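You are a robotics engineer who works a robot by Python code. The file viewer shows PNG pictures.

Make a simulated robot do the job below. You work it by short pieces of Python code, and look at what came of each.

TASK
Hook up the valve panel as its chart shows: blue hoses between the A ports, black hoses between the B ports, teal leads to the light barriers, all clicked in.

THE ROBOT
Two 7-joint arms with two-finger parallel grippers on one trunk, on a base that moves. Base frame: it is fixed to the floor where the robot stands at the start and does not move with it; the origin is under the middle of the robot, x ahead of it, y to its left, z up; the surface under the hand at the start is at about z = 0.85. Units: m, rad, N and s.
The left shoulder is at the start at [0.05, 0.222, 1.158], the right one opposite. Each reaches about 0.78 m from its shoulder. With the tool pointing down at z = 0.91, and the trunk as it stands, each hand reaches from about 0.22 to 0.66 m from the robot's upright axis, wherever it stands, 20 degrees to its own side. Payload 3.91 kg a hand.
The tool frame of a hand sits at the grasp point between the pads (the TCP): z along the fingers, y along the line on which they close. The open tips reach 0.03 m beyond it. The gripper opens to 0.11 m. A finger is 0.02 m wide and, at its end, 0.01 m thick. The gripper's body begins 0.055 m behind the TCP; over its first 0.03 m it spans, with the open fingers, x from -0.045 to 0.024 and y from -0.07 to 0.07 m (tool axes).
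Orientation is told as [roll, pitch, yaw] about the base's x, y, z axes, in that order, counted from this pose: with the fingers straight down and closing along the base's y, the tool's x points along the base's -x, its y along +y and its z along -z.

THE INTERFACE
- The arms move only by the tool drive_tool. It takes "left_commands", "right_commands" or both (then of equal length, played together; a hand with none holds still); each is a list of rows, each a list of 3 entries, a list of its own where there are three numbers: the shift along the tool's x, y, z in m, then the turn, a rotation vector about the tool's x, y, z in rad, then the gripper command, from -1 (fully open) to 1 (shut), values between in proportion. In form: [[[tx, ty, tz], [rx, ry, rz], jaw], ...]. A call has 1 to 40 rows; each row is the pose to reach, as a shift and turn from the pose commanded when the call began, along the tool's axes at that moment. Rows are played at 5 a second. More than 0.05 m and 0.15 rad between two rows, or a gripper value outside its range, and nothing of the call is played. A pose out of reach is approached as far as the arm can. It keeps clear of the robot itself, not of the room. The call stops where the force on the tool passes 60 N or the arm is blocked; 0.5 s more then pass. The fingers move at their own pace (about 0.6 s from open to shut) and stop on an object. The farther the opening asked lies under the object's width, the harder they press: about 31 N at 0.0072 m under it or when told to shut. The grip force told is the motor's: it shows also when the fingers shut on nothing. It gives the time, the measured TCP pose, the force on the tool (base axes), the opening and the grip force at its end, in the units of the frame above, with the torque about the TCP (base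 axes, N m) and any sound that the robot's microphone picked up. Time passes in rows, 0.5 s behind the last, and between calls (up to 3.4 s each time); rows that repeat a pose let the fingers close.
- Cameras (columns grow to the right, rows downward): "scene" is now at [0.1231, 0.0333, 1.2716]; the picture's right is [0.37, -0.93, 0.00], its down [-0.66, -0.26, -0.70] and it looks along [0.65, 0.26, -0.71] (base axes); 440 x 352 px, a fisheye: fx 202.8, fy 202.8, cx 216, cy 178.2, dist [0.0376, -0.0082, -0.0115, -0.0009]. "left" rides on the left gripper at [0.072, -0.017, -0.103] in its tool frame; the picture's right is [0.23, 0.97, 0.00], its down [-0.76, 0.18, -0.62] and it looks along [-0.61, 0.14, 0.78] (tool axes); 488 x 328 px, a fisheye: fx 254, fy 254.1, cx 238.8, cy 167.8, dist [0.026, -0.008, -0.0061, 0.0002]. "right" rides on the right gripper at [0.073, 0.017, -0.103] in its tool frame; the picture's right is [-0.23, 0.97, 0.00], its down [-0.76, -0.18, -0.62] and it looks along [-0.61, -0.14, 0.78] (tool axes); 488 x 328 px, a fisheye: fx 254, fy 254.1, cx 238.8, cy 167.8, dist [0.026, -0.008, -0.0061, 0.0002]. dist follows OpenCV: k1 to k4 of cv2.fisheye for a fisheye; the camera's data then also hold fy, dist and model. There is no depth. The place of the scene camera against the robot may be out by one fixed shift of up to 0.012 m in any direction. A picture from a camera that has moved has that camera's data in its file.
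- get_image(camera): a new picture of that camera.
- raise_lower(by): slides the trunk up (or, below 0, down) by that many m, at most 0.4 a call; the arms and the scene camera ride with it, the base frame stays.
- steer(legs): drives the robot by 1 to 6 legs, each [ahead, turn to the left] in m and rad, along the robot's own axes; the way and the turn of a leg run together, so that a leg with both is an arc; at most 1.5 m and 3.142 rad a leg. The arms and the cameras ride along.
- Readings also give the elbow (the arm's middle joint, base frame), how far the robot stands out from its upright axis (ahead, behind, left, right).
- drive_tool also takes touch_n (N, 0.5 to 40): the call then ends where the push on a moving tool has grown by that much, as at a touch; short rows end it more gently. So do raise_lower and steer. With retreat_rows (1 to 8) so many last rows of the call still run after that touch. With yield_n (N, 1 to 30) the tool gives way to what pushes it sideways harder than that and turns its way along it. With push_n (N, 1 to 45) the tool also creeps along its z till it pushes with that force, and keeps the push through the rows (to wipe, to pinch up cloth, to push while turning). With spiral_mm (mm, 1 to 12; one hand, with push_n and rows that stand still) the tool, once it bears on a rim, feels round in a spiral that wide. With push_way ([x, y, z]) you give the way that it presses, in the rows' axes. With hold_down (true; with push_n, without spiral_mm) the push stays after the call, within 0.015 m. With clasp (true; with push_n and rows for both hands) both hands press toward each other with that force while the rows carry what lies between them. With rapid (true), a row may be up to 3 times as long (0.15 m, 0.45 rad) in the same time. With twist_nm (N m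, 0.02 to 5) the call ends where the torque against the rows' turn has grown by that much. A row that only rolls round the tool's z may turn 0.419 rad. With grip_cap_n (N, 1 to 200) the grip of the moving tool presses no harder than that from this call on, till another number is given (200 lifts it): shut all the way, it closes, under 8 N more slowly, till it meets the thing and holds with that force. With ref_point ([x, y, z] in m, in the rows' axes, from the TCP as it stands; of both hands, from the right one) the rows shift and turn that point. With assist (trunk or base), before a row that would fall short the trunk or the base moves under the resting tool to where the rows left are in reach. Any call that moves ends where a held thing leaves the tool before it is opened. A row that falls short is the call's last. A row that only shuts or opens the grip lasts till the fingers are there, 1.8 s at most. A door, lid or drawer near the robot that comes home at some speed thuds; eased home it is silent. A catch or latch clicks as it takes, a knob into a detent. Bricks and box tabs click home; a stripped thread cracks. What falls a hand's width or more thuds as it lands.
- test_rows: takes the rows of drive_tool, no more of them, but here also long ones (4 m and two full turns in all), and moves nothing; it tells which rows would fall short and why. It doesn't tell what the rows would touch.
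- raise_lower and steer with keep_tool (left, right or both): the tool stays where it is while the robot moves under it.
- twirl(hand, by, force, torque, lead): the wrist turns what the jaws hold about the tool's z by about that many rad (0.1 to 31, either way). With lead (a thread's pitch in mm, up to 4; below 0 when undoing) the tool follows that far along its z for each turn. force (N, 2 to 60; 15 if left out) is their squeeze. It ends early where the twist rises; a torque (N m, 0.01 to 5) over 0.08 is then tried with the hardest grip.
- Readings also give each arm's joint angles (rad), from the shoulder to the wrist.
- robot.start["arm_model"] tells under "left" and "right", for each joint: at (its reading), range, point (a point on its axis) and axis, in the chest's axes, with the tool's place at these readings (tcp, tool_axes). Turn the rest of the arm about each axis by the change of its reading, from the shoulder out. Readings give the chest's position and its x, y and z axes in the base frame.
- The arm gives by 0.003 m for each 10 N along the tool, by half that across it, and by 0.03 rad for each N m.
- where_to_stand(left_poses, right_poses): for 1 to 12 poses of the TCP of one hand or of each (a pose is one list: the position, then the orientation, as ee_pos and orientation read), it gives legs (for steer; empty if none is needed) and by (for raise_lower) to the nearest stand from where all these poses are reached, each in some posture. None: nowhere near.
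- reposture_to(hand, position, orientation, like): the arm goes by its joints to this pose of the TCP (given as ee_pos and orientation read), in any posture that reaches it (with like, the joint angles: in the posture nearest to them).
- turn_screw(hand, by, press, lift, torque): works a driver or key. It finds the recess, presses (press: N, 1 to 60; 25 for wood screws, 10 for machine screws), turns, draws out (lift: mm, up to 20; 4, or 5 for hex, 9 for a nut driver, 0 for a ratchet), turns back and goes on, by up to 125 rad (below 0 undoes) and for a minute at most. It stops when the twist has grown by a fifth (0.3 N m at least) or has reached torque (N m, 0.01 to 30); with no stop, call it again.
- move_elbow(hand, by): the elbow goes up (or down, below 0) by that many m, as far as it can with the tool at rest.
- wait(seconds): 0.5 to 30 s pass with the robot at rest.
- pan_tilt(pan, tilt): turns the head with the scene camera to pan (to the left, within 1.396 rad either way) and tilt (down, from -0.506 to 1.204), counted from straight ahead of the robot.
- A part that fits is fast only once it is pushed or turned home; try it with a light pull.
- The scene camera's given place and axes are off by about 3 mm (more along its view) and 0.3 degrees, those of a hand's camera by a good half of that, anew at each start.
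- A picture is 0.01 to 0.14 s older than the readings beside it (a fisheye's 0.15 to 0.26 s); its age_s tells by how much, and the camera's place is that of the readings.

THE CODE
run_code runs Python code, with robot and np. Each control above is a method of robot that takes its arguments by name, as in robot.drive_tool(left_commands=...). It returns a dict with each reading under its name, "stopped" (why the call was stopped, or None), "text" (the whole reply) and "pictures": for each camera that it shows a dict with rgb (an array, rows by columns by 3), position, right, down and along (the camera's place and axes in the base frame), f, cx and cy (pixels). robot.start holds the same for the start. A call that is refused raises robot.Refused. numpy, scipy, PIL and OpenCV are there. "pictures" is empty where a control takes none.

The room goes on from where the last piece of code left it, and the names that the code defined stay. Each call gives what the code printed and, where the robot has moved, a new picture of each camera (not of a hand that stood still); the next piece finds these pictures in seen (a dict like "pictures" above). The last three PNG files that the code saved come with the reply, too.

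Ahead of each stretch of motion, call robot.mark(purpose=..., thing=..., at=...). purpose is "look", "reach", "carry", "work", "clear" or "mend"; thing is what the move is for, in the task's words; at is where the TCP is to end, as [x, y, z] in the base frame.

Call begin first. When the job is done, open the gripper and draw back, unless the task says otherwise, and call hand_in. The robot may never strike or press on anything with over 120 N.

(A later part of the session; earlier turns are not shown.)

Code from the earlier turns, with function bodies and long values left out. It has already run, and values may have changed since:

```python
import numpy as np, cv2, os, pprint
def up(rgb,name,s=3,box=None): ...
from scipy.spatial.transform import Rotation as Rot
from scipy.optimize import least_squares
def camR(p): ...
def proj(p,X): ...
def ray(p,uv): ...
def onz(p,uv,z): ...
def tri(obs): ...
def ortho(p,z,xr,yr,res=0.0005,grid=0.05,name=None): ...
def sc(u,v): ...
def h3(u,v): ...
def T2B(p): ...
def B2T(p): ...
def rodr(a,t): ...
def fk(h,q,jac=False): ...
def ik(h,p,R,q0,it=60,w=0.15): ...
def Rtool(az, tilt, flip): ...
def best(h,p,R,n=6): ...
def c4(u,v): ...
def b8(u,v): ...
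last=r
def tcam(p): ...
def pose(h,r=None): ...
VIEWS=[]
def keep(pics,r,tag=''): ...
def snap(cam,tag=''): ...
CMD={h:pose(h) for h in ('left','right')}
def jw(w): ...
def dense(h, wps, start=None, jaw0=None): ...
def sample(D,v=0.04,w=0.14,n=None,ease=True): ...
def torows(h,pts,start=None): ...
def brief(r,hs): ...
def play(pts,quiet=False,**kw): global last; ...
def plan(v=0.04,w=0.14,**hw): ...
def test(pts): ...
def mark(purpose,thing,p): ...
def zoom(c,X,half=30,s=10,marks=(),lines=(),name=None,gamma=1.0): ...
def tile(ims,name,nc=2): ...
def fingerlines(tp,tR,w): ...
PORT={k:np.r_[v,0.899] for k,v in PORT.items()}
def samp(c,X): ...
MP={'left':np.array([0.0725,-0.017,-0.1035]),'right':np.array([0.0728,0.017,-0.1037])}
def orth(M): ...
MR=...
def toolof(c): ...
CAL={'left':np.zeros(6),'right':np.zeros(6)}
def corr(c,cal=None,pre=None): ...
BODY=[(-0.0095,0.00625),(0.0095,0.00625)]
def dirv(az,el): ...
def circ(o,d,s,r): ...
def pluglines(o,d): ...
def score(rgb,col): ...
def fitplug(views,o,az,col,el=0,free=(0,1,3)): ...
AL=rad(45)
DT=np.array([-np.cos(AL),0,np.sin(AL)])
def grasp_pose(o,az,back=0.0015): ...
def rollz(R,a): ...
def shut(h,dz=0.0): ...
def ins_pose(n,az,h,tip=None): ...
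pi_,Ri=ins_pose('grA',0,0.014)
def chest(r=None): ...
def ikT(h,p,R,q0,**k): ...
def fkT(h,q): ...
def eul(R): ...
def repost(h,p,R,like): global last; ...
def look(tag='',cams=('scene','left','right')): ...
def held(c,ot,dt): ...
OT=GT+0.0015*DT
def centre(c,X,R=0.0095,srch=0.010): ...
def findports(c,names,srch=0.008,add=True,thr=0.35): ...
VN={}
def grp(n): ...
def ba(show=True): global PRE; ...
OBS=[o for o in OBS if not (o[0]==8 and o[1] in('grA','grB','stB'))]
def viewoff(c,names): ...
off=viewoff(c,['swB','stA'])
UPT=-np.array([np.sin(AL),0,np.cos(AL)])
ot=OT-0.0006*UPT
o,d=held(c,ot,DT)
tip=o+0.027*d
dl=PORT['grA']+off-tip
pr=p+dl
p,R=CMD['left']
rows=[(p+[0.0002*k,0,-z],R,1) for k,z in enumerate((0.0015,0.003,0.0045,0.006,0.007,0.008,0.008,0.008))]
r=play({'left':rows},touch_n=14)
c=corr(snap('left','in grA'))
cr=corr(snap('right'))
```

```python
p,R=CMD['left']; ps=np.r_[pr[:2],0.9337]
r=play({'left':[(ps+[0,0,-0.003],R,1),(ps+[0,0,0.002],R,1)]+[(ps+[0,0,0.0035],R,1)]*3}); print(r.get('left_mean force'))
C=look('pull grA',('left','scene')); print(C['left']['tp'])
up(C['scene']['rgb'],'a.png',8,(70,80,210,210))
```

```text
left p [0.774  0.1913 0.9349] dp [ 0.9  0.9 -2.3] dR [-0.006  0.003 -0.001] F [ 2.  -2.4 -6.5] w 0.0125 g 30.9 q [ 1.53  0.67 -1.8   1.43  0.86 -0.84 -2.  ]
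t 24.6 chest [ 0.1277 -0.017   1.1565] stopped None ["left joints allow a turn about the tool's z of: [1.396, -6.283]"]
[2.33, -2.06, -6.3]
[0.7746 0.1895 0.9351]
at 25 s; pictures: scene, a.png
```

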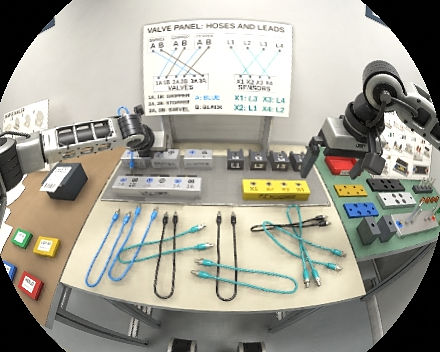

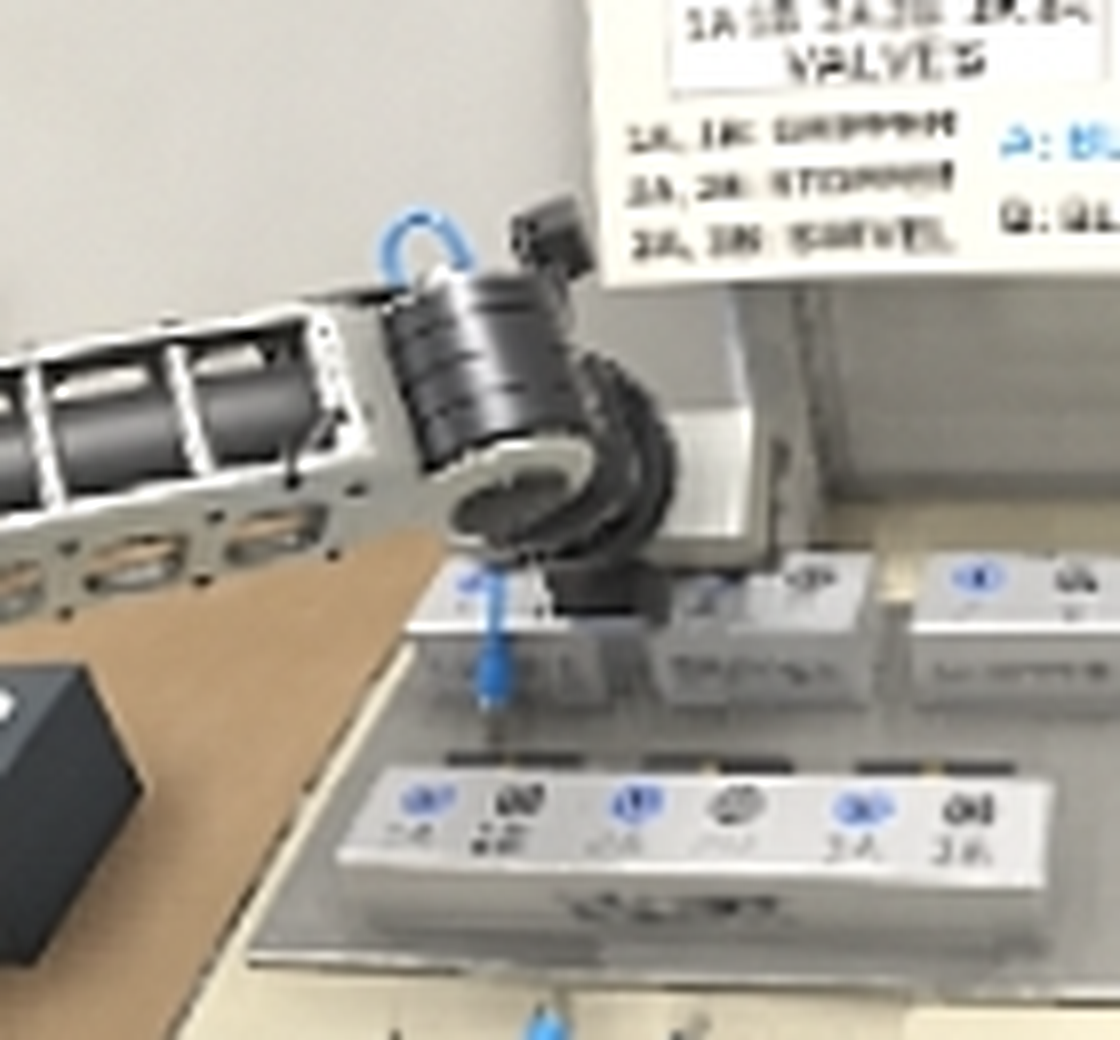

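```python
p,R=CMD['left']; ps=np.r_[pr[:2],0.9345]; pe=np.array([0.685,0.205,1.0])
mark("clear","first blue hose",pe)
pts=[(ps,R,1),(ps,R,jw(0.028)),(ps,R,jw(0.028))]
pts+=sample(dense('left',[(ps-0.045*R[:,2],R,jw(0.03)),(pe,R,jw(0.04))],start=(ps,R),jaw0=jw(0.028)),0.03)
r=play({'left':pts})
C=look('after grA')
up(C['scene']['rgb'],'a.png',7,(50,70,230,220)); up(C['left']['rgb'],'b.png',3)
```

```text
left p [0.6866 0.2057 0.9997] dp [ 1.6  0.7 -0.3] dR [0.005 0.    0.003] F [ 0.1 -0.3 -0.4] w 0.0403 g 0.1 q [ 1.66  0.94 -1.76  1.9   0.85 -1.07 -1.93]
t 27.0 chest [ 0.1259 -0.0165  1.1565] stopped None ["left joints allow a turn about the tool's z of: [1.396, -6.283]"]
at 27 s; pictures: scene, left, a.png, b.png
```

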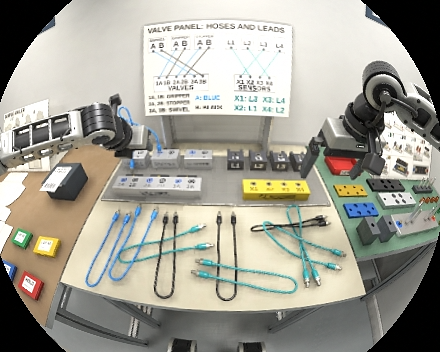

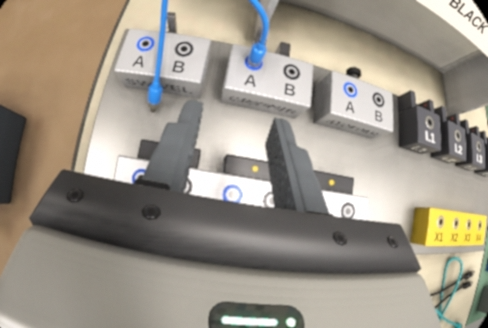

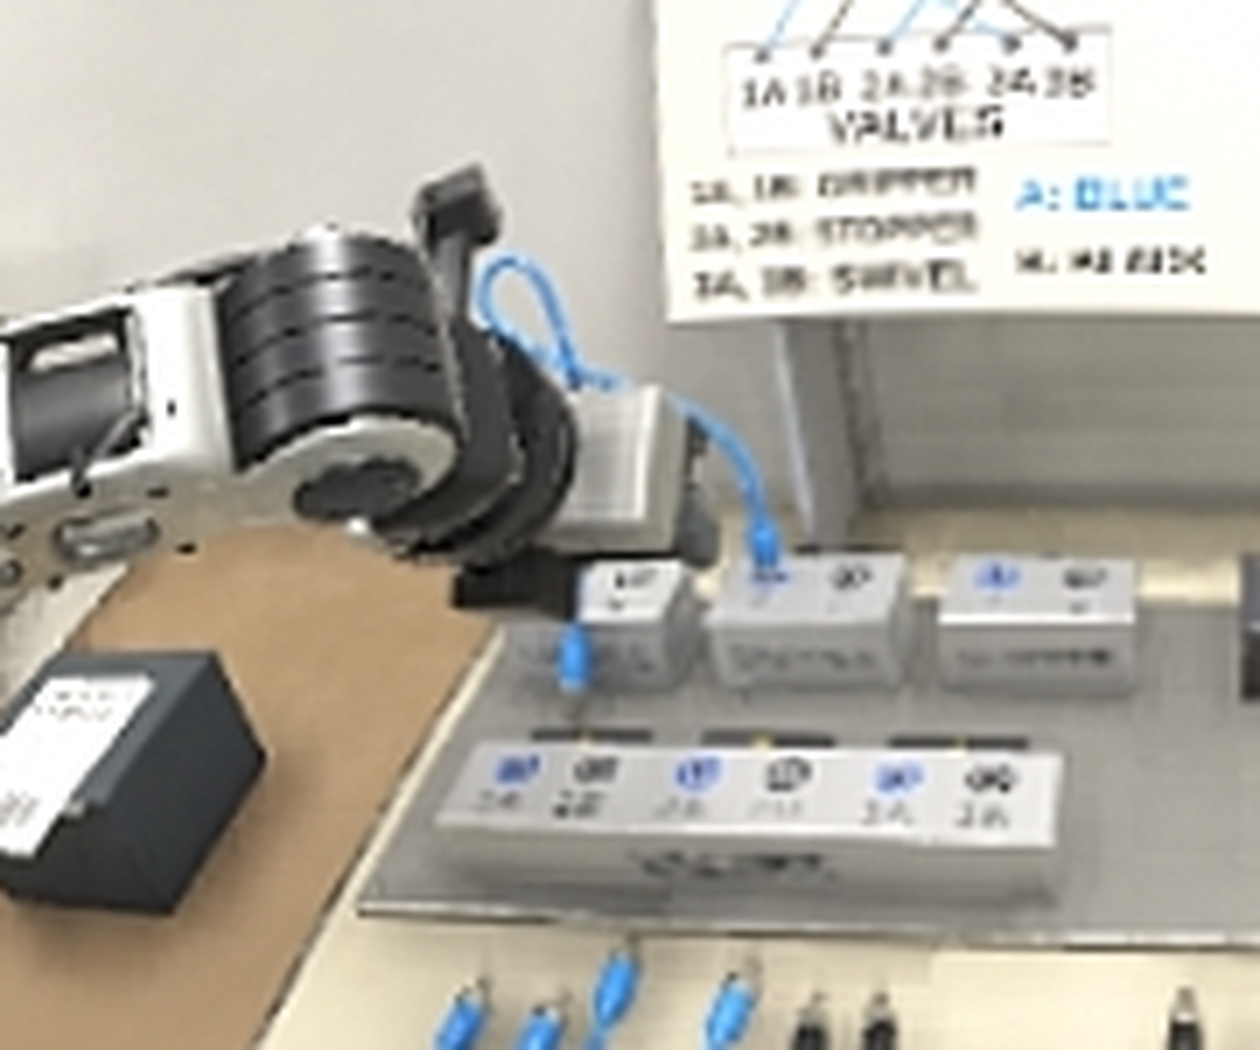

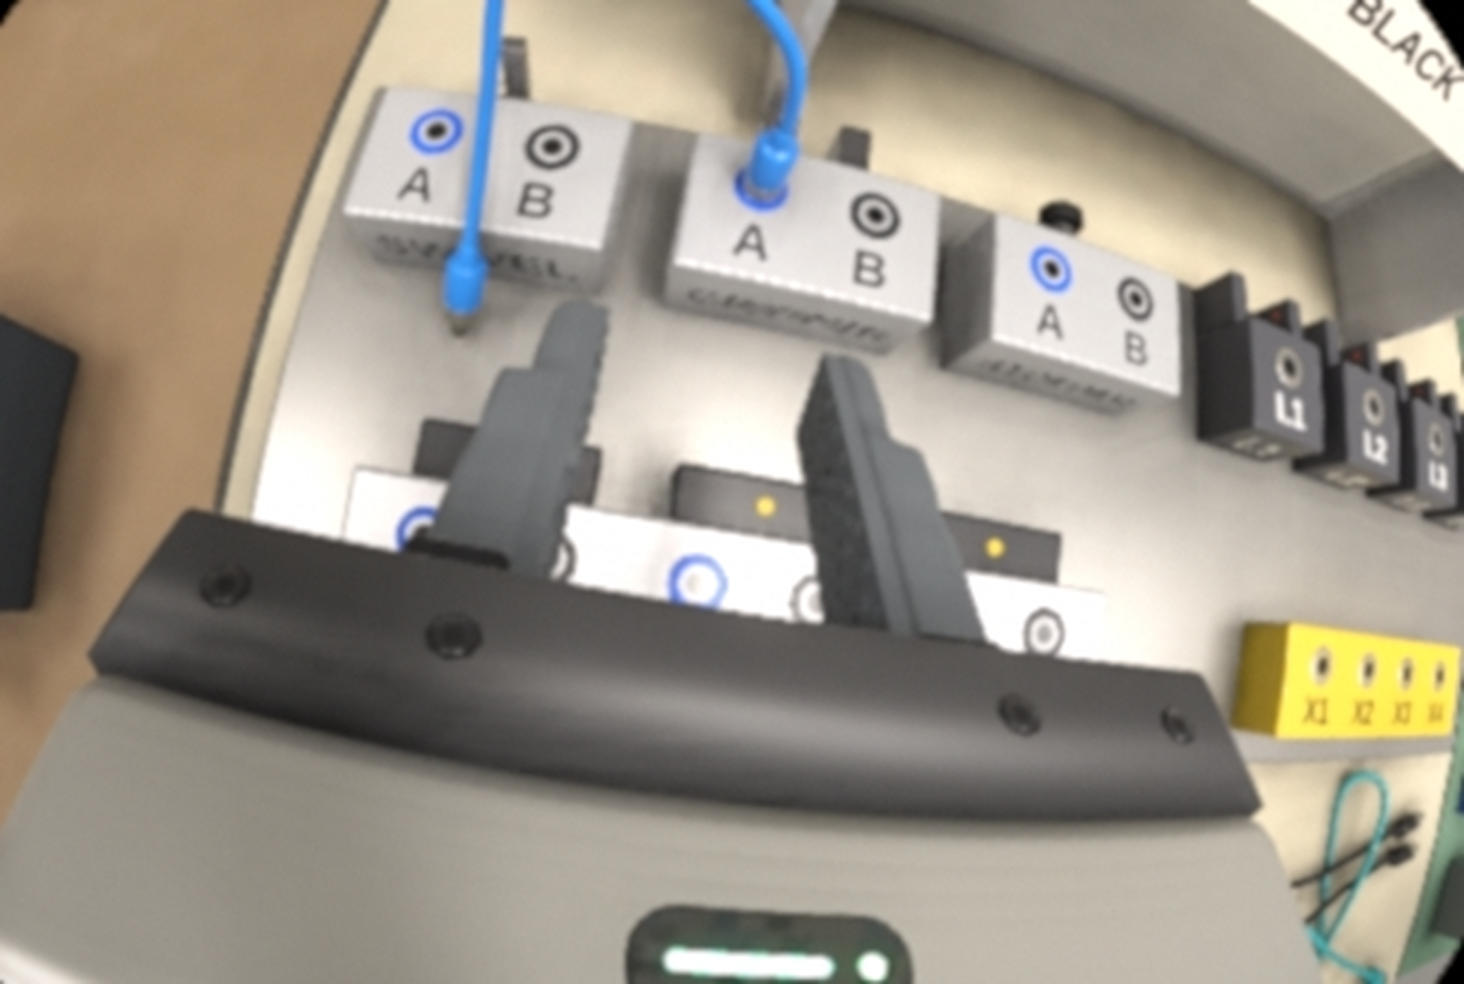

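```python
c=C['left']; ims=findports(c,['swA','swB','grB','stA','stB','L1','L2','L3','X1','X2','3B'])
tile(ims,'c.png',6)
ba()
s6=VIEWS[6]
SCAL=np.zeros(6)
def scorr(c,x=None):
    c0=c.get('raw',c); x=SCAL if x is None else x; q=dict(c0); q['raw']=c0; q['position']=c0['position']+x[:3]
    q['right'],q['down'],q['along']=camR(c0)@Rot.from_rotvec(x[3:]).as_matrix().T; return q
def s5(u,v): return np.array([90+(u+.5)/5-.5,(v+.5)/5-.5])
so={'1A':s5(171,902),'1B':s5(226,903),'2A':s5(299,905),'2B':s5(362,907),'3A':s5(440,909),'3B':s5(506,911),'swA':s5(203,767),'swB':s5(253,766),'grA':s5(348,766),'grB':s5(408,765),'stA':s5(511,765),'stB':s5(573,765),'X1':s5(816,919),'X2':s5(893,921),'X3':s5(967,923),'X4':s5(1040,924)}
f=lambda x:np.r_[np.ravel([proj(scorr(s6,x),PORT[n])-uv for n,uv in so.items()])/0.3,x[:3]/0.008,x[3:]/0.005]
s=least_squares(f,np.zeros(6),x_scale=0.001); SCAL=s.x; print('scene cal',SCAL,(f(s.x)[:-6]*0.3).round(1))
c=corr(c); cs=scorr(C['scene'])
def s7(u,v): return np.array([50+(u+.5)/7-.5,70+(v+.5)/7-.5])
X,e=tri([(c,h3(463,284)),(cs,s7(573,668))]); print(X,e)
o,az,el,e=fitplug([c,cs],X,np.pi,'blue',el=-1.3,free=(0,1,2,3,4)); d=dirv(az,el); print(o,d,e,o+0.027*d)
tile([zoom(c,o,30,11,lines=pluglines(o,d)+[np.array([o,o-0.06*d])]),zoom(cs,o,15,22,lines=pluglines(o,d)+[np.array([o,o-0.06*d])])],'a.png')
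```

```text
26 left swA [0.7965 0.3012 0.903 ] d [-1.8  2.   0. ] [145.1  43.2] 0.04
26 left swB [0.7967 0.2613 0.903 ] d [-1.6  2.2  0. ] [183.5  48.4] 0.03
26 left grB [0.7974 0.151  0.903 ] d [-1.3  1.7  0. ] [291.4  71.3] 0.03
26 left stA [0.7978 0.0807 0.903 ] d [-1.3  1.3  0. ] [350.2  89.2] 0.03
26 left stB [0.798  0.0407 0.9031] d [-1.3  1.2  0. ] [378.2  99.2] 0.07
26 left L1 [ 0.7988 -0.0591  0.899 ] d [-4.2 -6.3  0. ] [429.5 121.8] 0.08
26 left L2 [ 0.799  -0.1327  0.8996] d [-1.2  1.2  0. ] [457.7 135. ] 0.16
26 left L3 [ 0.7994 -0.2073  0.8996] d [-1.3  0.3  0. ] [478.8 145.9] 0.35
26 left X1 [ 0.6683 -0.106   0.8905] d [-1.9 -0.9  0. ] [440.6 221.4] 0.06
26 left X2 [ 0.6687 -0.1506  0.8905] d [-1.8 -1.4  0. ] [455.9 222.8] 0.08
26 left 3B [0.6744 0.0696 0.8955] d [6.1 3.5 0. ] [346.7 203.9] 0.58
cal {'left': array([-0.0011,  0.0027, -0.0005, -0.0007, -0.0011,  0.0005]), 'right': array([ 0.    ,  0.0002,  0.0001,  0.    , -0.0002,  0.0007])} pre [ 0.0026 -0.0008  0.0021] finger [-0.0006  0.001  -0.0003] z0 [0.8955 0.8912 0.8996 0.9022]
rms 0.1917530216807396 [] [[-0.4, 0.3], [-0.8, -0.3], [0.5, -0.2], [0.8, 0.2], [-0.0, -0.1], [-0.1, 0.0]]
{'1A': [0.6669, 0.2724, 0.8955], '1B': [0.6669, 0.2346, 0.8955], '2A': [0.6674, 0.1886, 0.8955], '2B': [0.6674, 0.1508, 0.8955], '3A': [0.6678, 0.1046, 0.8955], '3B': [0.6679, 0.0664, 0.8955], 'L1': [0.7992, -0.0591, 0.8996], 'L2': [0.8, -0.1332, 0.8996], 'L3': [0.8007, -0.207, 0.8996], 'L4': [0.8014, -0.2815, 0.8996], 'X1': [0.6695, -0.1049, 0.8912], 'X2': [0.6698, -0.1489, 0.8912], 'X3': [0.6701, -0.193, 0.8912], 'X4': [0.6702, -0.2372, 0.8912], 'grB': [0.7989, 0.1492, 0.9022], 'stA': [0.7992, 0.0789, 0.9022], 'stB': [0.7994, 0.0387, 0.9022], 'swA': [0.7982, 0.2999, 0.9022], 'swB': [0.7983, 0.2597, 0.9021]}
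{1: [0.0, -0.1, -0.2, -0.3, 0.3, -0.0], 2: [0.0, 0.1, 0.7, -0.9, -0.7, 0.3], 4: [0.1, 0.1, 0.5, -0.1, -0.8, 0.0], 5: [0.3, 1.3, -0.0, 0.8, -0.3, 1.3], 7: [-0.6, -0.5, -0.5, 0.1, 0.6, -0.9], 8: [0.2, 0.4, -0.0, 0.6, 0.2, 0.0], 14: [-0.3, -0.7, 0.2, -0.6, 0.0, -0.2], 17: [-0.4, 0.7, -0.1, 0.5, 0.3, -0.1], 26: [0.7, -1.6, -0.6, 0.0, -0.8, -0.7]}
scene cal [-0.0017 -0.0044 -0.0053  0.0026  0.0034 -0.0019] [-0.4  0.1 -0.1  0.2 -0.1  0.1 -0.2 -0.  -0.  -0.1  0.3 -0.2 -0.4  0.   0.1  0.1  0.5 -0.3  0.1  0.1  0.5  0.1  0.4  0.2 -0.1  0.2 -0.2  0.  -0.  -0.1 -0.2
 -0.1]
[0.7514 0.281  0.8837] [array([ 1.2, -0.4]), array([-0.4,  0.1])]
[0.7498 0.2799 0.8915] [-0.68    0.0527 -0.7313] 0.14184677691384248 [0.7315 0.2814 0.8718]
at 27 s; pictures: c.png, a.png
```

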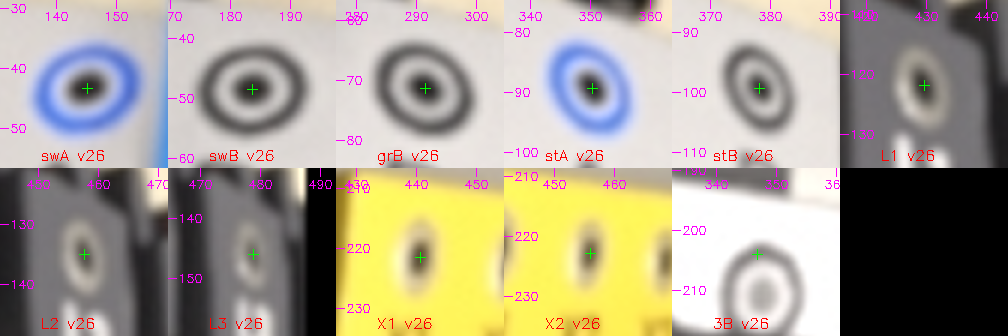

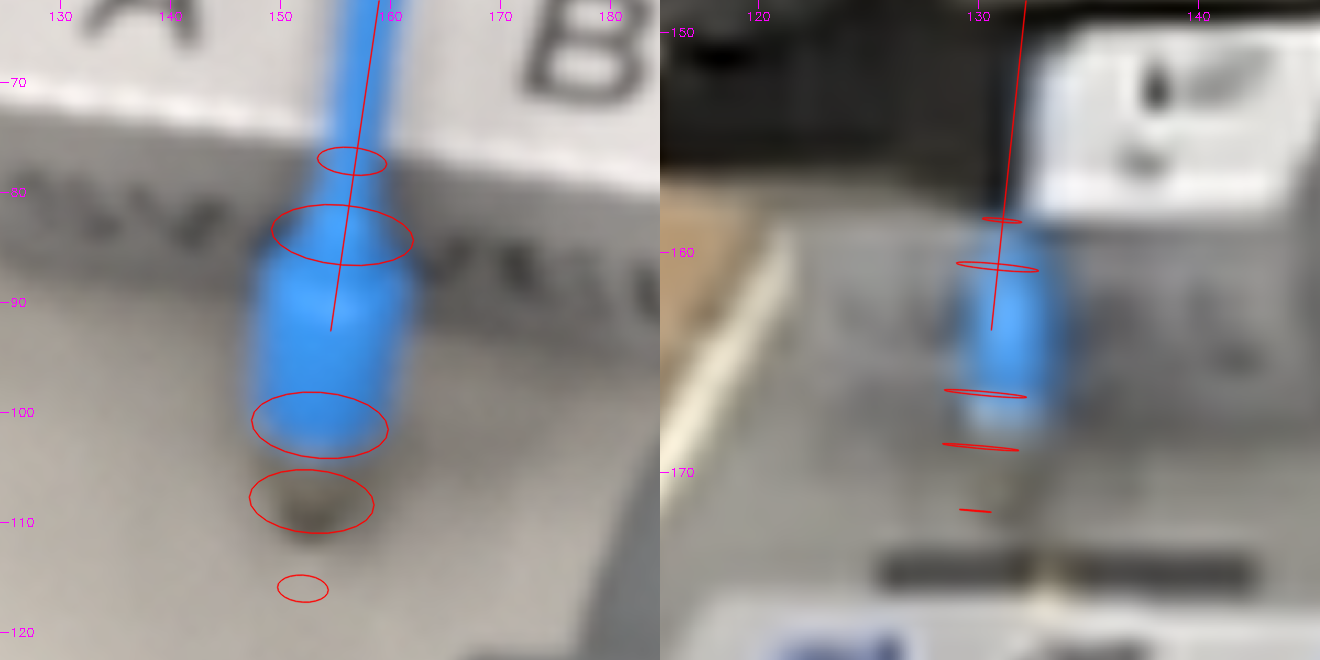

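```python
def vn(c):
    q=dict(c); x=VN.get(c['id'])
    if x is not None:
        q['position']=c['position']+x[:3]; q['right'],q['down'],q['along']=camR(c)@Rot.from_rotvec(x[3:]).as_matrix().T
    return q
def fitlm(lm,o,d,lines=(),ztip=None):
    # lm: (view, s along the axis, pixel, sigma); lines: (view, pixel on the axis, sigma)
    a=np.cross(d,[0.31,0.52,0.8]); a/=np.linalg.norm(a); b=np.cross(d,a)
    def un(x): dd=d+x[3]*a+x[4]*b; return x[:3],dd/np.linalg.norm(dd)
    def res(x):
        oo,dd=un(x); e=[(proj(c,oo+s*dd)-uv)/sg for c,s,uv,sg in lm]
        for c,uv,sg in lines:
            n=np.cross(oo-c['position'],dd); n/=np.linalg.norm(n); e.append([254*(n@ray(c,np.array(uv,float)))/sg])
        if ztip is not None: e.append([((oo+0.027*dd)[2]-ztip)/0.0015])
        return np.concatenate(e)
    s=least_squares(res,np.r_[o,0,0],x_scale=[.001,.001,.001,.05,.05]); oo,dd=un(s.x)
    try: sd=np.sqrt(np.diag(np.linalg.inv(s.jac.T@s.jac)))
    except Exception: sd=None
    print('o',oo,'d',dd,'tip',oo+0.027*dd,'res',s.fun.round(1),'sd',sd); return oo,dd
cv_=vn(c)
o,d=fitlm([(cv_,0.027,(153,111.3),0.7),(cv_,-0.0095,(155.2,87.3),1),(cs,0.0,(131.4,163.9),0.7),(cs,0.027,(131.5,172.5),1.5)],X,np.array([-0.3,0,-0.95]),[(cv_,(158.3,63),1)])
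tile([zoom(cv_,o,30,11,lines=pluglines(o,d)+[np.array([o,o-0.06*d])]),zoom(cs,o,15,22,lines=pluglines(o,d)+[np.array([o,o-0.06*d])])],'a.png')
print('swivel front edge',onz(cv_,h3(350,212),0.9022),onz(cv_,h3(600,250),0.9022),'foot',onz(cv_,h3(590,290),0.856))
print('valve back edge',onz(cv_,h3(357,467),0.8955),'solenoid',onz(cv_,h3(425,422),0.885))
def Rplug(d,y0):
    y=np.array(y0,float); y=y-(y@d)*d; y/=np.linalg.norm(y); n=np.cross(d,y)
    return np.c_[d,y,n]@np.c_[DT,[0,1,0],UPT].T
CT=np.array([0.01,0,0.03])
def grasp3(o,d,y0,back=0.003,deep=0.007):
    R=Rplug(d,y0); return o-back*d-R@(CT+deep*UPT),R
pg,Rg=grasp3(o,d,[0,-1,0]); print(pg,Rg[:,2])
```

```text
o [0.7501 0.2784 0.8889] d [-0.3892  0.1206 -0.9132] tip [0.7396 0.2816 0.8642] res [ 0.   0.   0.2 -0.  -0.2  0.3 -0.2 -0.4 -0. ] sd [0.0017 0.0011 0.0037 0.046  0.0224]
swivel front edge [0.7639 0.3198 0.9022] [0.7638 0.236  0.9022] foot [0.7679 0.2401 0.856 ]
valve back edge [0.6843 0.297  0.8955] solenoid [0.7033 0.2813 0.885 ]
[0.7372 0.2763 0.9129] [ 0.3753  0.0853 -0.923 ]
at 27 s; pictures: a.png
```

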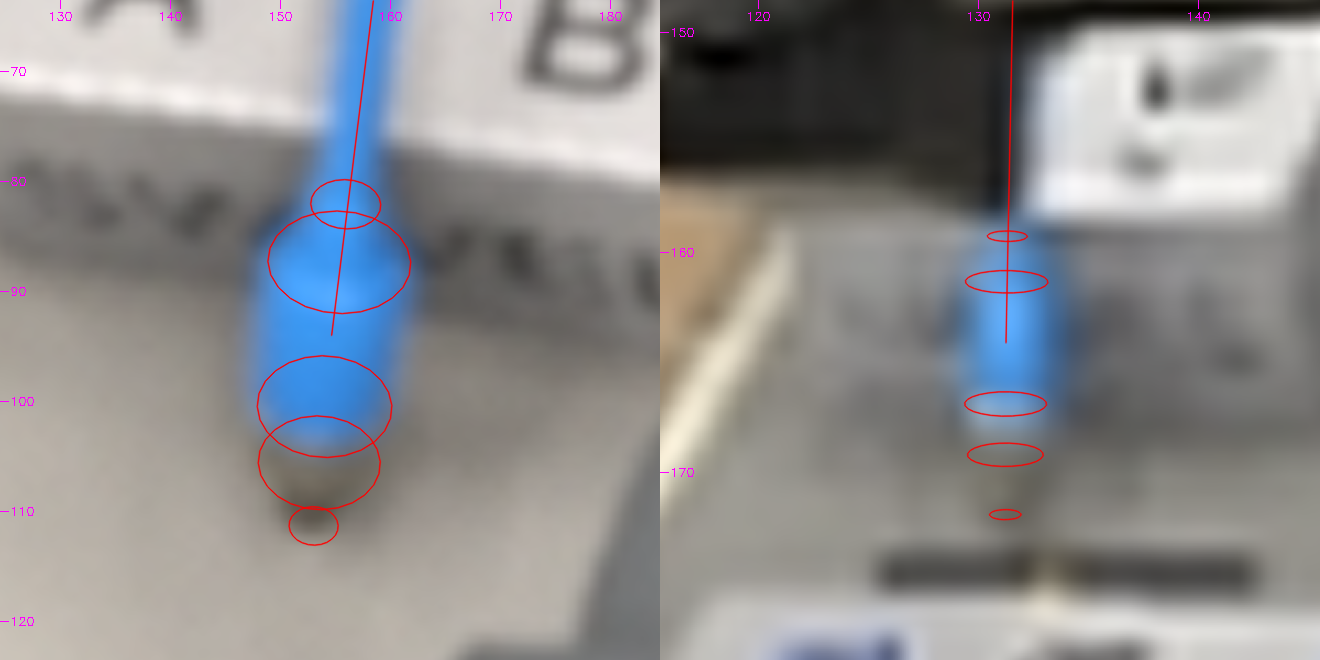

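```python
o,d=fitlm([(cv_,0.027,(153,111.0),0.7),(cv_,-0.0095,(155.2,87.3),1),(cs,0.0,(131.4,163.9),0.7),(cs,0.027,(131.5,172.5),1.5)],X,np.array([-0.3,0,-0.95]),[(cv_,(158.3,63),1)],ztip=0.858)
pg,Rg=grasp3(o,d,[0,-1,0],deep=0.006)
mark("reach","first blue hose, second plug",pg)
pp_=pg-0.03*Rg[:,2]+0.008*(Rg@UPT)
pts=plan(v=0.025,left=[(pp_+[-0.022,-0.01,0.03],Rg,jw(0.032)),(pp_,Rg,jw(0.03))]); test(pts)
r=play(pts); C2=look('pre b1b',('left','scene'))
c=C2['left']; tile([zoom(c,o,30,11,lines=pluglines(o,d)+[np.array([o,o-0.06*d])]),zoom(c,o,30,11)],'a.png')
```

```text
o [0.7524 0.2798 0.8835] d [-0.3956  0.1194 -0.9106] tip [0.7417 0.2831 0.8589] res [ 0.  -0.2  0.1 -0.2  0.1  1.5 -0.   0.1 -0.1  0.6] sd [0.0011 0.0007 0.0015 0.046  0.0226]
7 rows: every row is in reach
left p [0.7212 0.2755 0.9391] dp [0.9 0.3 0.2] dR [-0.004  0.001 -0.003] F [ 0.7 -0.4  0.1] w 0.0302 g 0.0 q [ 1.64  0.8  -1.81  1.38  1.35 -1.13 -2.53]
t 29.0 chest [ 0.1266 -0.018   1.1539] stopped None ["left joints allow a turn about the tool's z of: [0.349, -5.585]"]
at 29 s; pictures: scene, left, a.png
```

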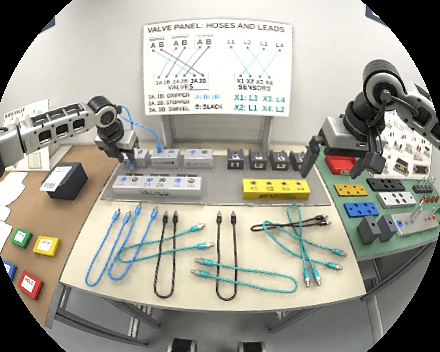

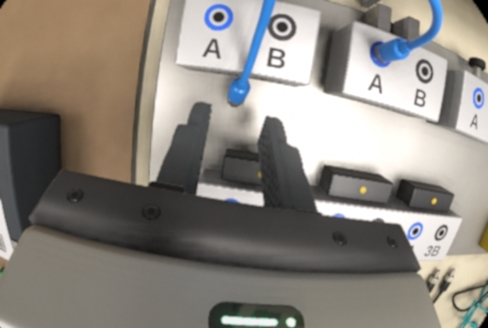

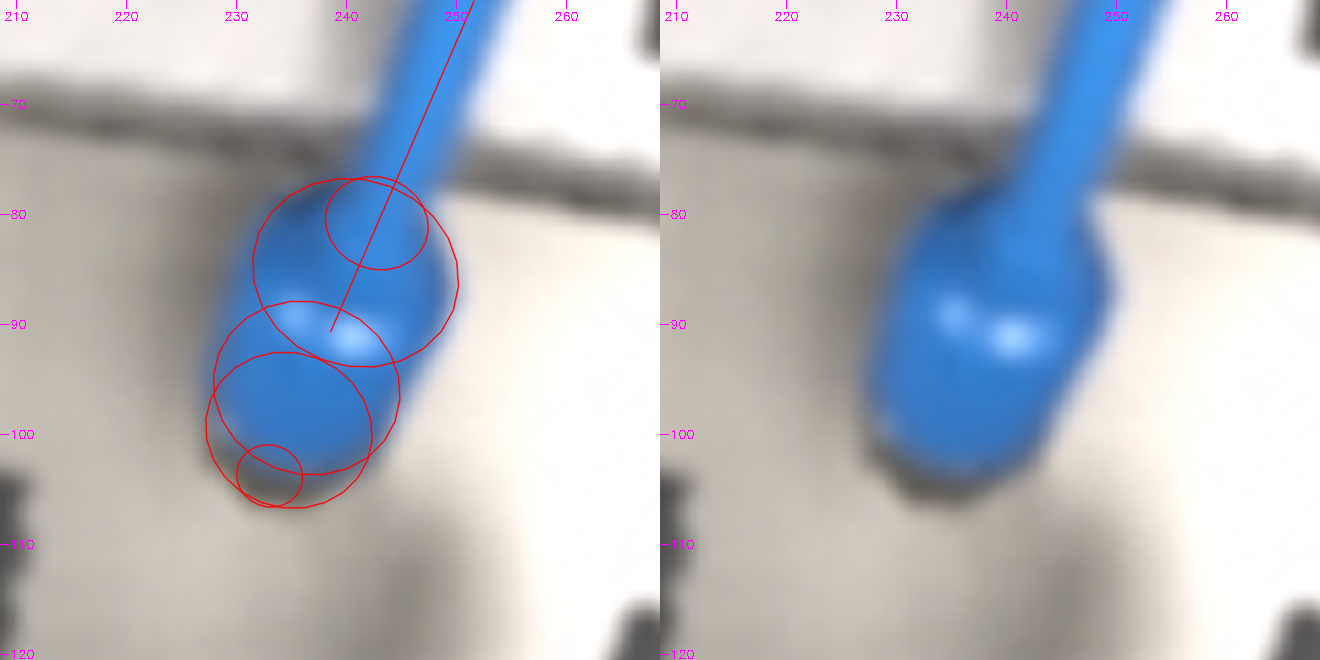

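```python
def take(h,pg,Rg,w,via=None,v=0.015):
    wp=([(via,Rg,jw(w))] if via is not None else [])+[(pg,Rg,jw(w))]
    pts=sample(dense(h,wp),v)+[(pg,Rg,jw(w))]+[(pg,Rg,1.0)]*3
    return play({h:pts})
def tcamv(c):
    q=dict(c); h=c['cam']; x=CAL[h]; q['position']=MP[h]+x[:3]; q['right'],q['down'],q['along']=MR[h]@Rot.from_rotvec(x[3:]).as_matrix().T; return q
r=take('left',pg,Rg,0.028)
c=corr(snap('left','held b1b')); ct=tcamv(c); ot=CT+0.006*UPT+0.003*DT
tile([zoom(ct,ot,26,13,lines=pluglines(ot,DT),gamma=0.8),zoom(ct,ot,26,13,gamma=0.8)],'a.png')
```

```text
left p [0.7385 0.2773 0.9081] dp [-0.3 -0.5  0.1] dR [-0.004  0.001 -0.003] F [-0.  -0.2  0.2] w 0.0123 g 30.8 q [ 1.57  0.73 -1.81  1.25  1.35 -1.07 -2.58]
t 31.2 chest [ 0.1266 -0.018   1.1539] stopped None ["left joints allow a turn about the tool's z of: [0.349, -5.585]"]
at 31 s; pictures: scene, left, a.png
```

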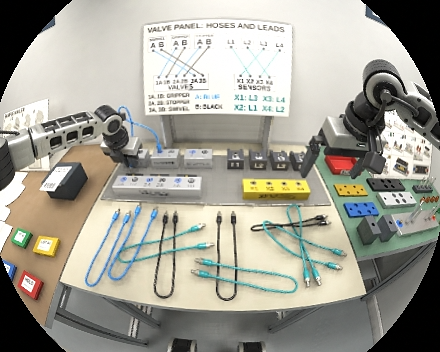

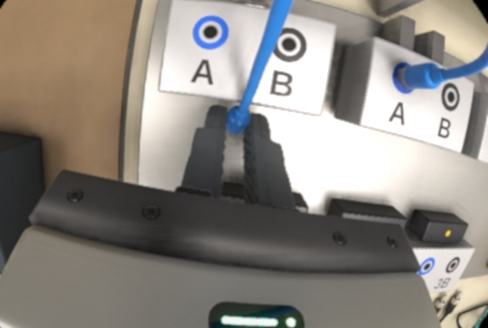

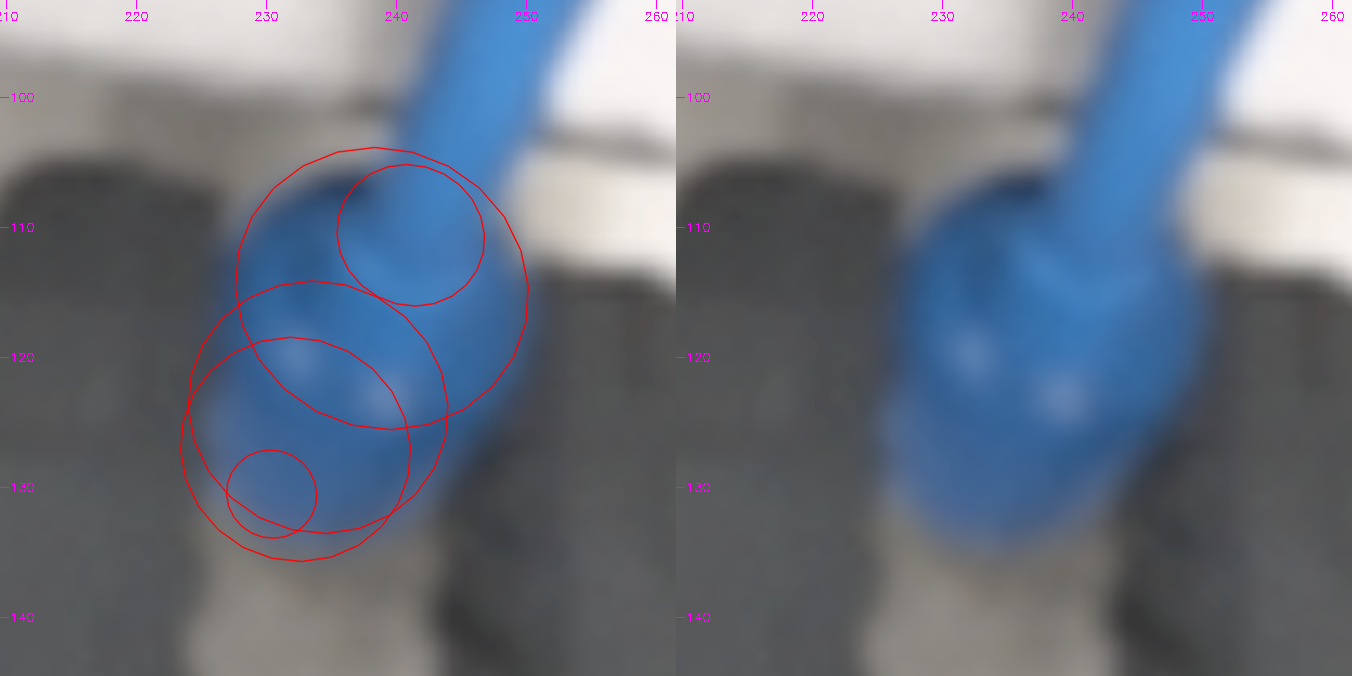

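```python
HELD={}
def inhand(h,c,back,top=None,bot=None,deep=None):
    ct=tcamv(c)
    def mk(x):
        Rr=Rot.from_rotvec([0,x[1],0]).as_matrix(); dd=Rr@DT; return CT+x[0]*UPT+back*dd,dd
    def ext(x):
        oo,dd=mk(x); return np.array([proj(ct,circ(oo,dd,*BODY[0]))[:,1].min(),proj(ct,circ(oo,dd,*BODY[1]))[:,1].max()])
    x=[deep,0] if top is None else least_squares(lambda x:np.r_[(ext(x)-[top,bot])/0.5,x[1]/0.08],[0.006,0],x_scale=[0.001,0.05]).x
    HELD[h]=mk(x); print('deep %.4f tilt %.3f'%tuple(x),'extent',ext(x)); return HELD[h]
def ins_pose(h,n,az,z):
    ot,dt=HELD[h]; R=Rtool(az,np.pi/2-AL,1)
    R=R@Rot.from_rotvec([0,-np.arcsin(np.cross(DT,dt)[1]),0]).as_matrix()
    return PORT[n]+[0,0,z]-R@(ot+0.027*dt),R
def showheld(h,c,n=None,name='a.png',off=0):
    o,d=held(c,*HELD[h]); L=pluglines(o,d)
    if n: L+=[circ(PORT[n]+off,np.array([0,0,1.]),0,r_) for r_ in ((0.0035,0.009) if n[0] not in 'XL' else (0.003,0.0065))]
    ctr=proj(c,o+0.018*d)
    tile([zoom(c,ctr,30,11,lines=L,gamma=0.8),zoom(c,ctr,30,11,gamma=0.8)],name)
PORT['grA']=np.array([0.7987,0.1894,0.9022])
inhand('left',c,0.003,105.2,134.6)
pi_,Ri=ins_pose('left','1A',0,0.012); print(Ri@HELD['left'][1])
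mark("carry","first blue hose, second plug to 1A",pi_)
p,R=CMD['left']
pts=plan(v=0.025,left=[(p+[-0.006,0,0.045],R,1),(pi_+[0.03,0,0.02],Ri,1),(pi_,Ri,1)]); test(pts)
r=play(pts); C=look('pre 1A',('left','scene')); showheld('left',C['left'],'1A')
```

```text
deep 0.0068 tilt 0.008 extent [105.1879 134.6129]
[ 0.  0. -1.]
8 rows: every row is in reach
left p [0.6447 0.2727 0.9523] dp [-0.8  0.3  0.5] dR [-0.     0.     0.002] F [ 0.3  0.2 -1.2] w 0.0123 g 30.8 q [ 1.55  1.18 -1.8   2.01  0.74 -0.92 -1.97]
t 33.1 chest [ 0.1269 -0.0171  1.1595] stopped None ["left joints allow a turn about the tool's z of: [1.396, -5.236]"]
at 33 s; pictures: scene, left, a.png
```

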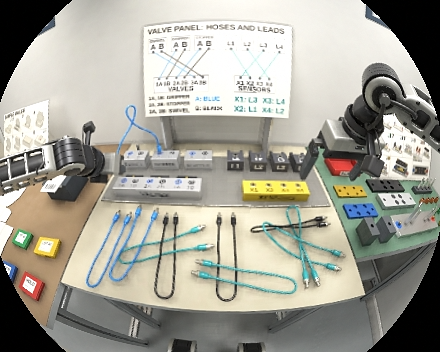

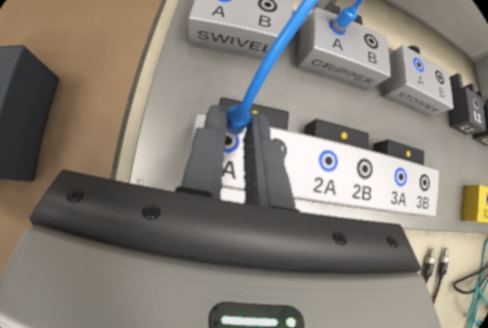

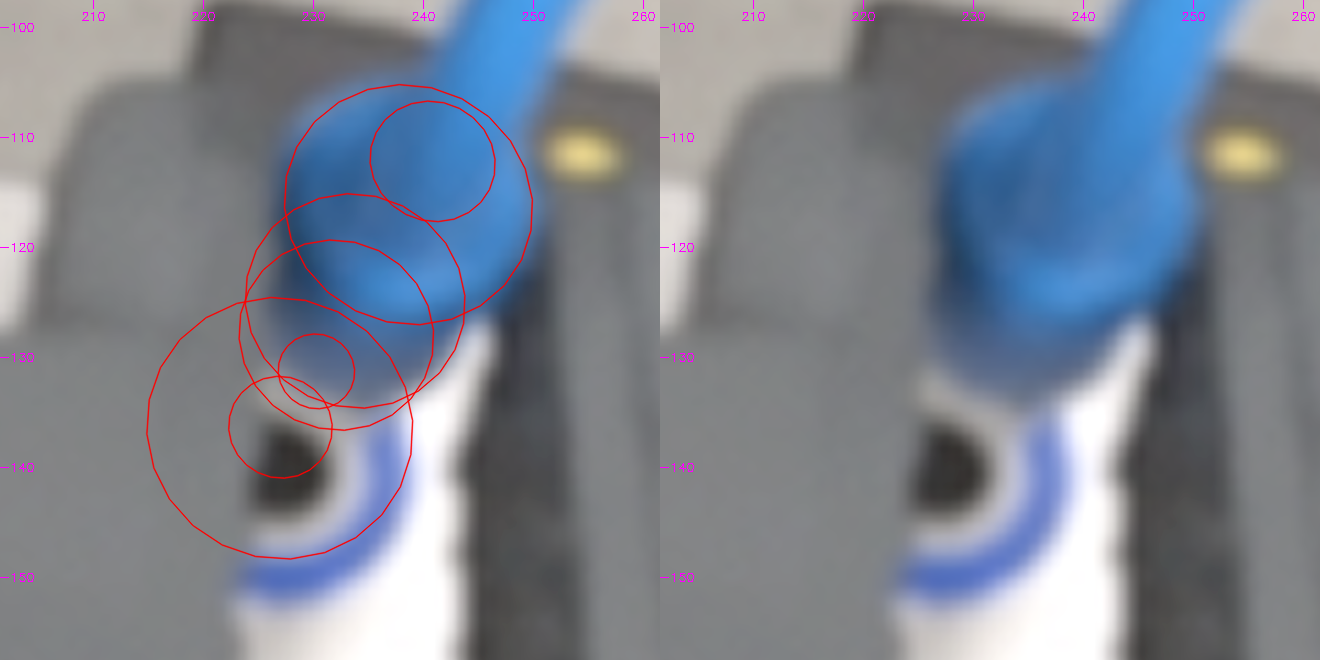

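```python
def locate(c,names,srch=0.006,show=True,extra=()):
    # refit this view's pose against the known ports
    ob=list(extra)
    for n in names:
        uv=proj(c,PORT[n])
        if not(8<uv[0]<480 and 8<uv[1]<320): continue
        Y,uv,cs=centre(c,PORT[n],0.011 if n[0] not in 'XL' else 0.007,srch)
        if cs<0.22: ob.append((n,uv))
    def mv(x):
        q=dict(c); Rr=Rot.from_rotvec(x[3:]).as_matrix(); q['tp']=c['tp']+x[:3]; q['tR']=Rr@c['tR']; q['position']=q['tp']+Rr@(c['position']-c['tp'])
        q['right'],q['down'],q['along']=camR(c)@Rr.T; return q
    if not ob: print('no ports seen'); return c
    f=lambda x:np.r_[np.ravel([proj(mv(x),PORT[n])-uv for n,uv in ob])/0.4,x[:3]/0.0012,x[3:]/0.003]
    s=least_squares(f,np.zeros(6),x_scale=0.001,loss='soft_l1')
    if show: print('located by',[n for n,_ in ob],'shift',(s.x*1000).round(1),'res',(f(s.x)[:-6]*0.4).round(1))
    return mv(s.x)
def heard(r): return [l for l in r['text'].split('\n') if l.startswith('heard')]
def insert(h,n,c,uv=None,force=24,over=0.021):
    global PR
    o,d=held(c,*HELD[h]); tip=o+0.027*d
    tgt=PORT[n] if uv is None else onz(c,np.array(uv,float),PORT[n][2])
    dl=tgt-tip; p,R=CMD[h]; PR=p+dl; print('correction',(dl*1000).round(1),'vs map',((PORT[n]-tip)*1000).round(1))
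    mark("work",THING+" into "+n,PR-[0,0,0.011])
    rows=[(PR+[0,0,max(0.005,-dl[2]-0.004)],R,1),(PR+[0,0,0.003],R,1)]+[(PR+[0,0,z],R,1) for z in np.arange(0.0,-over-1e-4,-0.003)]+[(PR+[0,0,-over],R,1)]
    r=play({h:rows},touch_n=force,quiet=True); pm=pose(h)[0]
    if r['stopped']: CMD[h]=(np.r_[PR[:2],pm[2]],R)
    print('depth %.4f'%(PR[2]-pm[2]),'side',((pm-PR)[:2]*1000).round(1),'F',B2T(r[h+'_contact_force']).round(1),heard(r)); return r
def pull(h,up=0.003):
    c=corr(snap(h,'seated')); zs=0.5*(c['tp'][2]+pose(h)[0][2]); p,R=CMD[h]; ps=np.r_[p[:2],zs+0.0005]
    r=play({h:[(ps,R,1)]+[(ps+[0,0,up],R,1)]*3},quiet=True); F=B2T(r[h+'_mean force']); print('pull',F.round(1),'rose %.4f'%(pose(h)[0][2]-zs),heard(r)); return F[2],ps
def release(h,ps,wps,w=0.028,back=0.04,v=0.035):
    R=CMD[h][1]; mark("clear",THING,wps[-1][0])
    pts=[(ps,R,1),(ps,R,jw(w)),(ps,R,jw(w))]+sample(dense(h,[(ps-back*R[:,2],R,jw(w))]+wps,start=(ps,R),jaw0=jw(w)),v)
    return play({h:pts})
THING="first blue hose"
c=locate(C['left'],['2A','2B','3A','3B','grB','stA','stB'])
r=insert('left','1A',c,(226.9,140.5))
if heard(r): Fz,ps=pull('left')
```

```text
located by ['2A', '2B', '3A', '3B', 'grB', 'stA', 'stB'] shift [ 2.4  0.7  1.4 -1.3 -0.8  0.7] res [-0.  -0.1 -0.1  0.   0.  -0.   0.2  0.2  0.  -0.  -0.1  0.   0.  -0.1]
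correction [ -3.5  -0.1 -15.5] vs map [ -3.1  -0.1 -15.5]
left p [0.6426 0.2728 0.9369] dp [ 0.5  0.5 21.6] dR [ 0.006 -0.036 -0.003] F [ 0.6 -0.5  2.3] w 0.0123 g 31.2 q [ 1.49  1.19 -1.8   2.02  0.61 -0.89 -1.9 ]
t 35.5 chest [ 0.1268 -0.0173  1.1593] stopped stopped in row 9 (left hand): the force on the tool changed by as much as was asked; the commanded pose now lies on the row's line, as far along as the tool got ["left joints allow a turn about the tool's z of: [1.396, -6.283]", "stopped in row 9 (left hand): the force on the tool changed by as much as was asked; the commanded pose now lies on the row's line, as far along as the tool got"]
depth -0.0006 side [0.5 0.5] F [ 0.6 -0.5  2.3] []
at 36 s; pictures: scene, left
```

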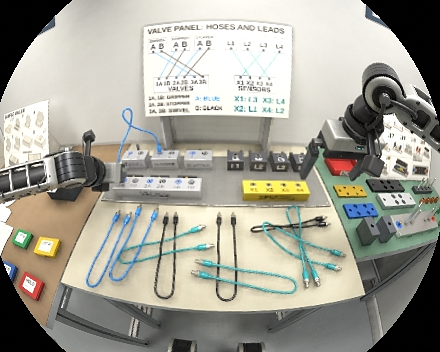

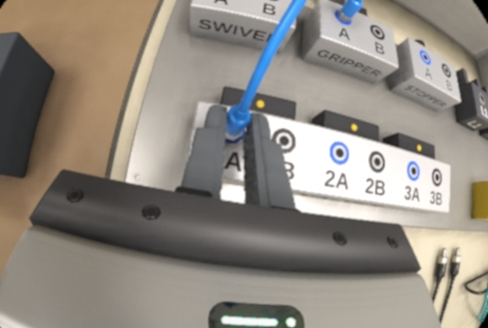

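```python
print(last['text'])
c=locate(corr(snap('left','rim 1A')),['2A','2B','3A','3B','grB','stA','stB'])
showheld('left',c,'1A'); o,d=held(c,*HELD['left']); print(o+0.027*d-PORT['1A'],d)
zoom(scorr(snap('scene')),PORT['1A']+[0,0,0.01],25,16,name='b.png');
```

```text
clock: 35.5
left_ee_pos: [0.5551, 0.4233, 0.9369]
left_orientation: [-0.009, 0.813, -2.901]
left_contact_force: [0.7, -0.3, 2.3]
left_wrist_torque: [0.01, -0.04, 0.0]
left_width: 0.0123
left_finger_force: 31.2
left_joint angles: [1.491, 1.19, -1.798, 2.021, 0.614, -0.894, -1.895]
left_elbow: [0.1828, 0.5342, 1.1474]
right_ee_pos: [0.5924, -0.0964, 1.0486]
right_orientation: [-0.001, -0.261, 0.25]
right_contact_force: [-0.7, -0.2, -0.8]
right_wrist_torque: [0.02, 0.0, -0.02]
right_width: 0.1101
right_finger_force: 0.1
right_joint angles: [1.752, 0.99, -1.525, 2.058, -1.618, 1.571, -2.089]
right_elbow: [0.4566, -0.3791, 1.1931]
left joints allow a turn about the tool's z of: [1.396, -6.283]
trunk travel left (down, up): [-0.402, 0.08]
robot x, y, heading: [0.1265, 0.0138, 0.237]
stands out: [0.541, 0.293, 0.557, 0.521]
chest position: [0.1271, 0.0146, 1.1593]
chest axes: [[0.972, 0.235, 0.0003], [-0.235, 0.972, 0.0002], [-0.0002, -0.0002, 1.0]]
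head pan, tilt: [0.049, 0.721]
stopped in row 9 (left hand): the force on the tool changed by as much as was asked; the commanded pose now lies on the row's line, as far along as the tool got
located by ['2A', '2B', '3A', '3B', 'grB', 'stA', 'stB'] shift [-1.2  0.2  0.7 -1.4  0.1 -0.5] res [ 0.  -0.1 -0.1  0.1  0.   0.   0.2  0.1 -0.  -0.  -0.   0.   0.  -0.1]
[-0.001   0.0007  0.    ] [ 0.0352  0.0036 -0.9994]
at 36 s; pictures: a.png, b.png
```

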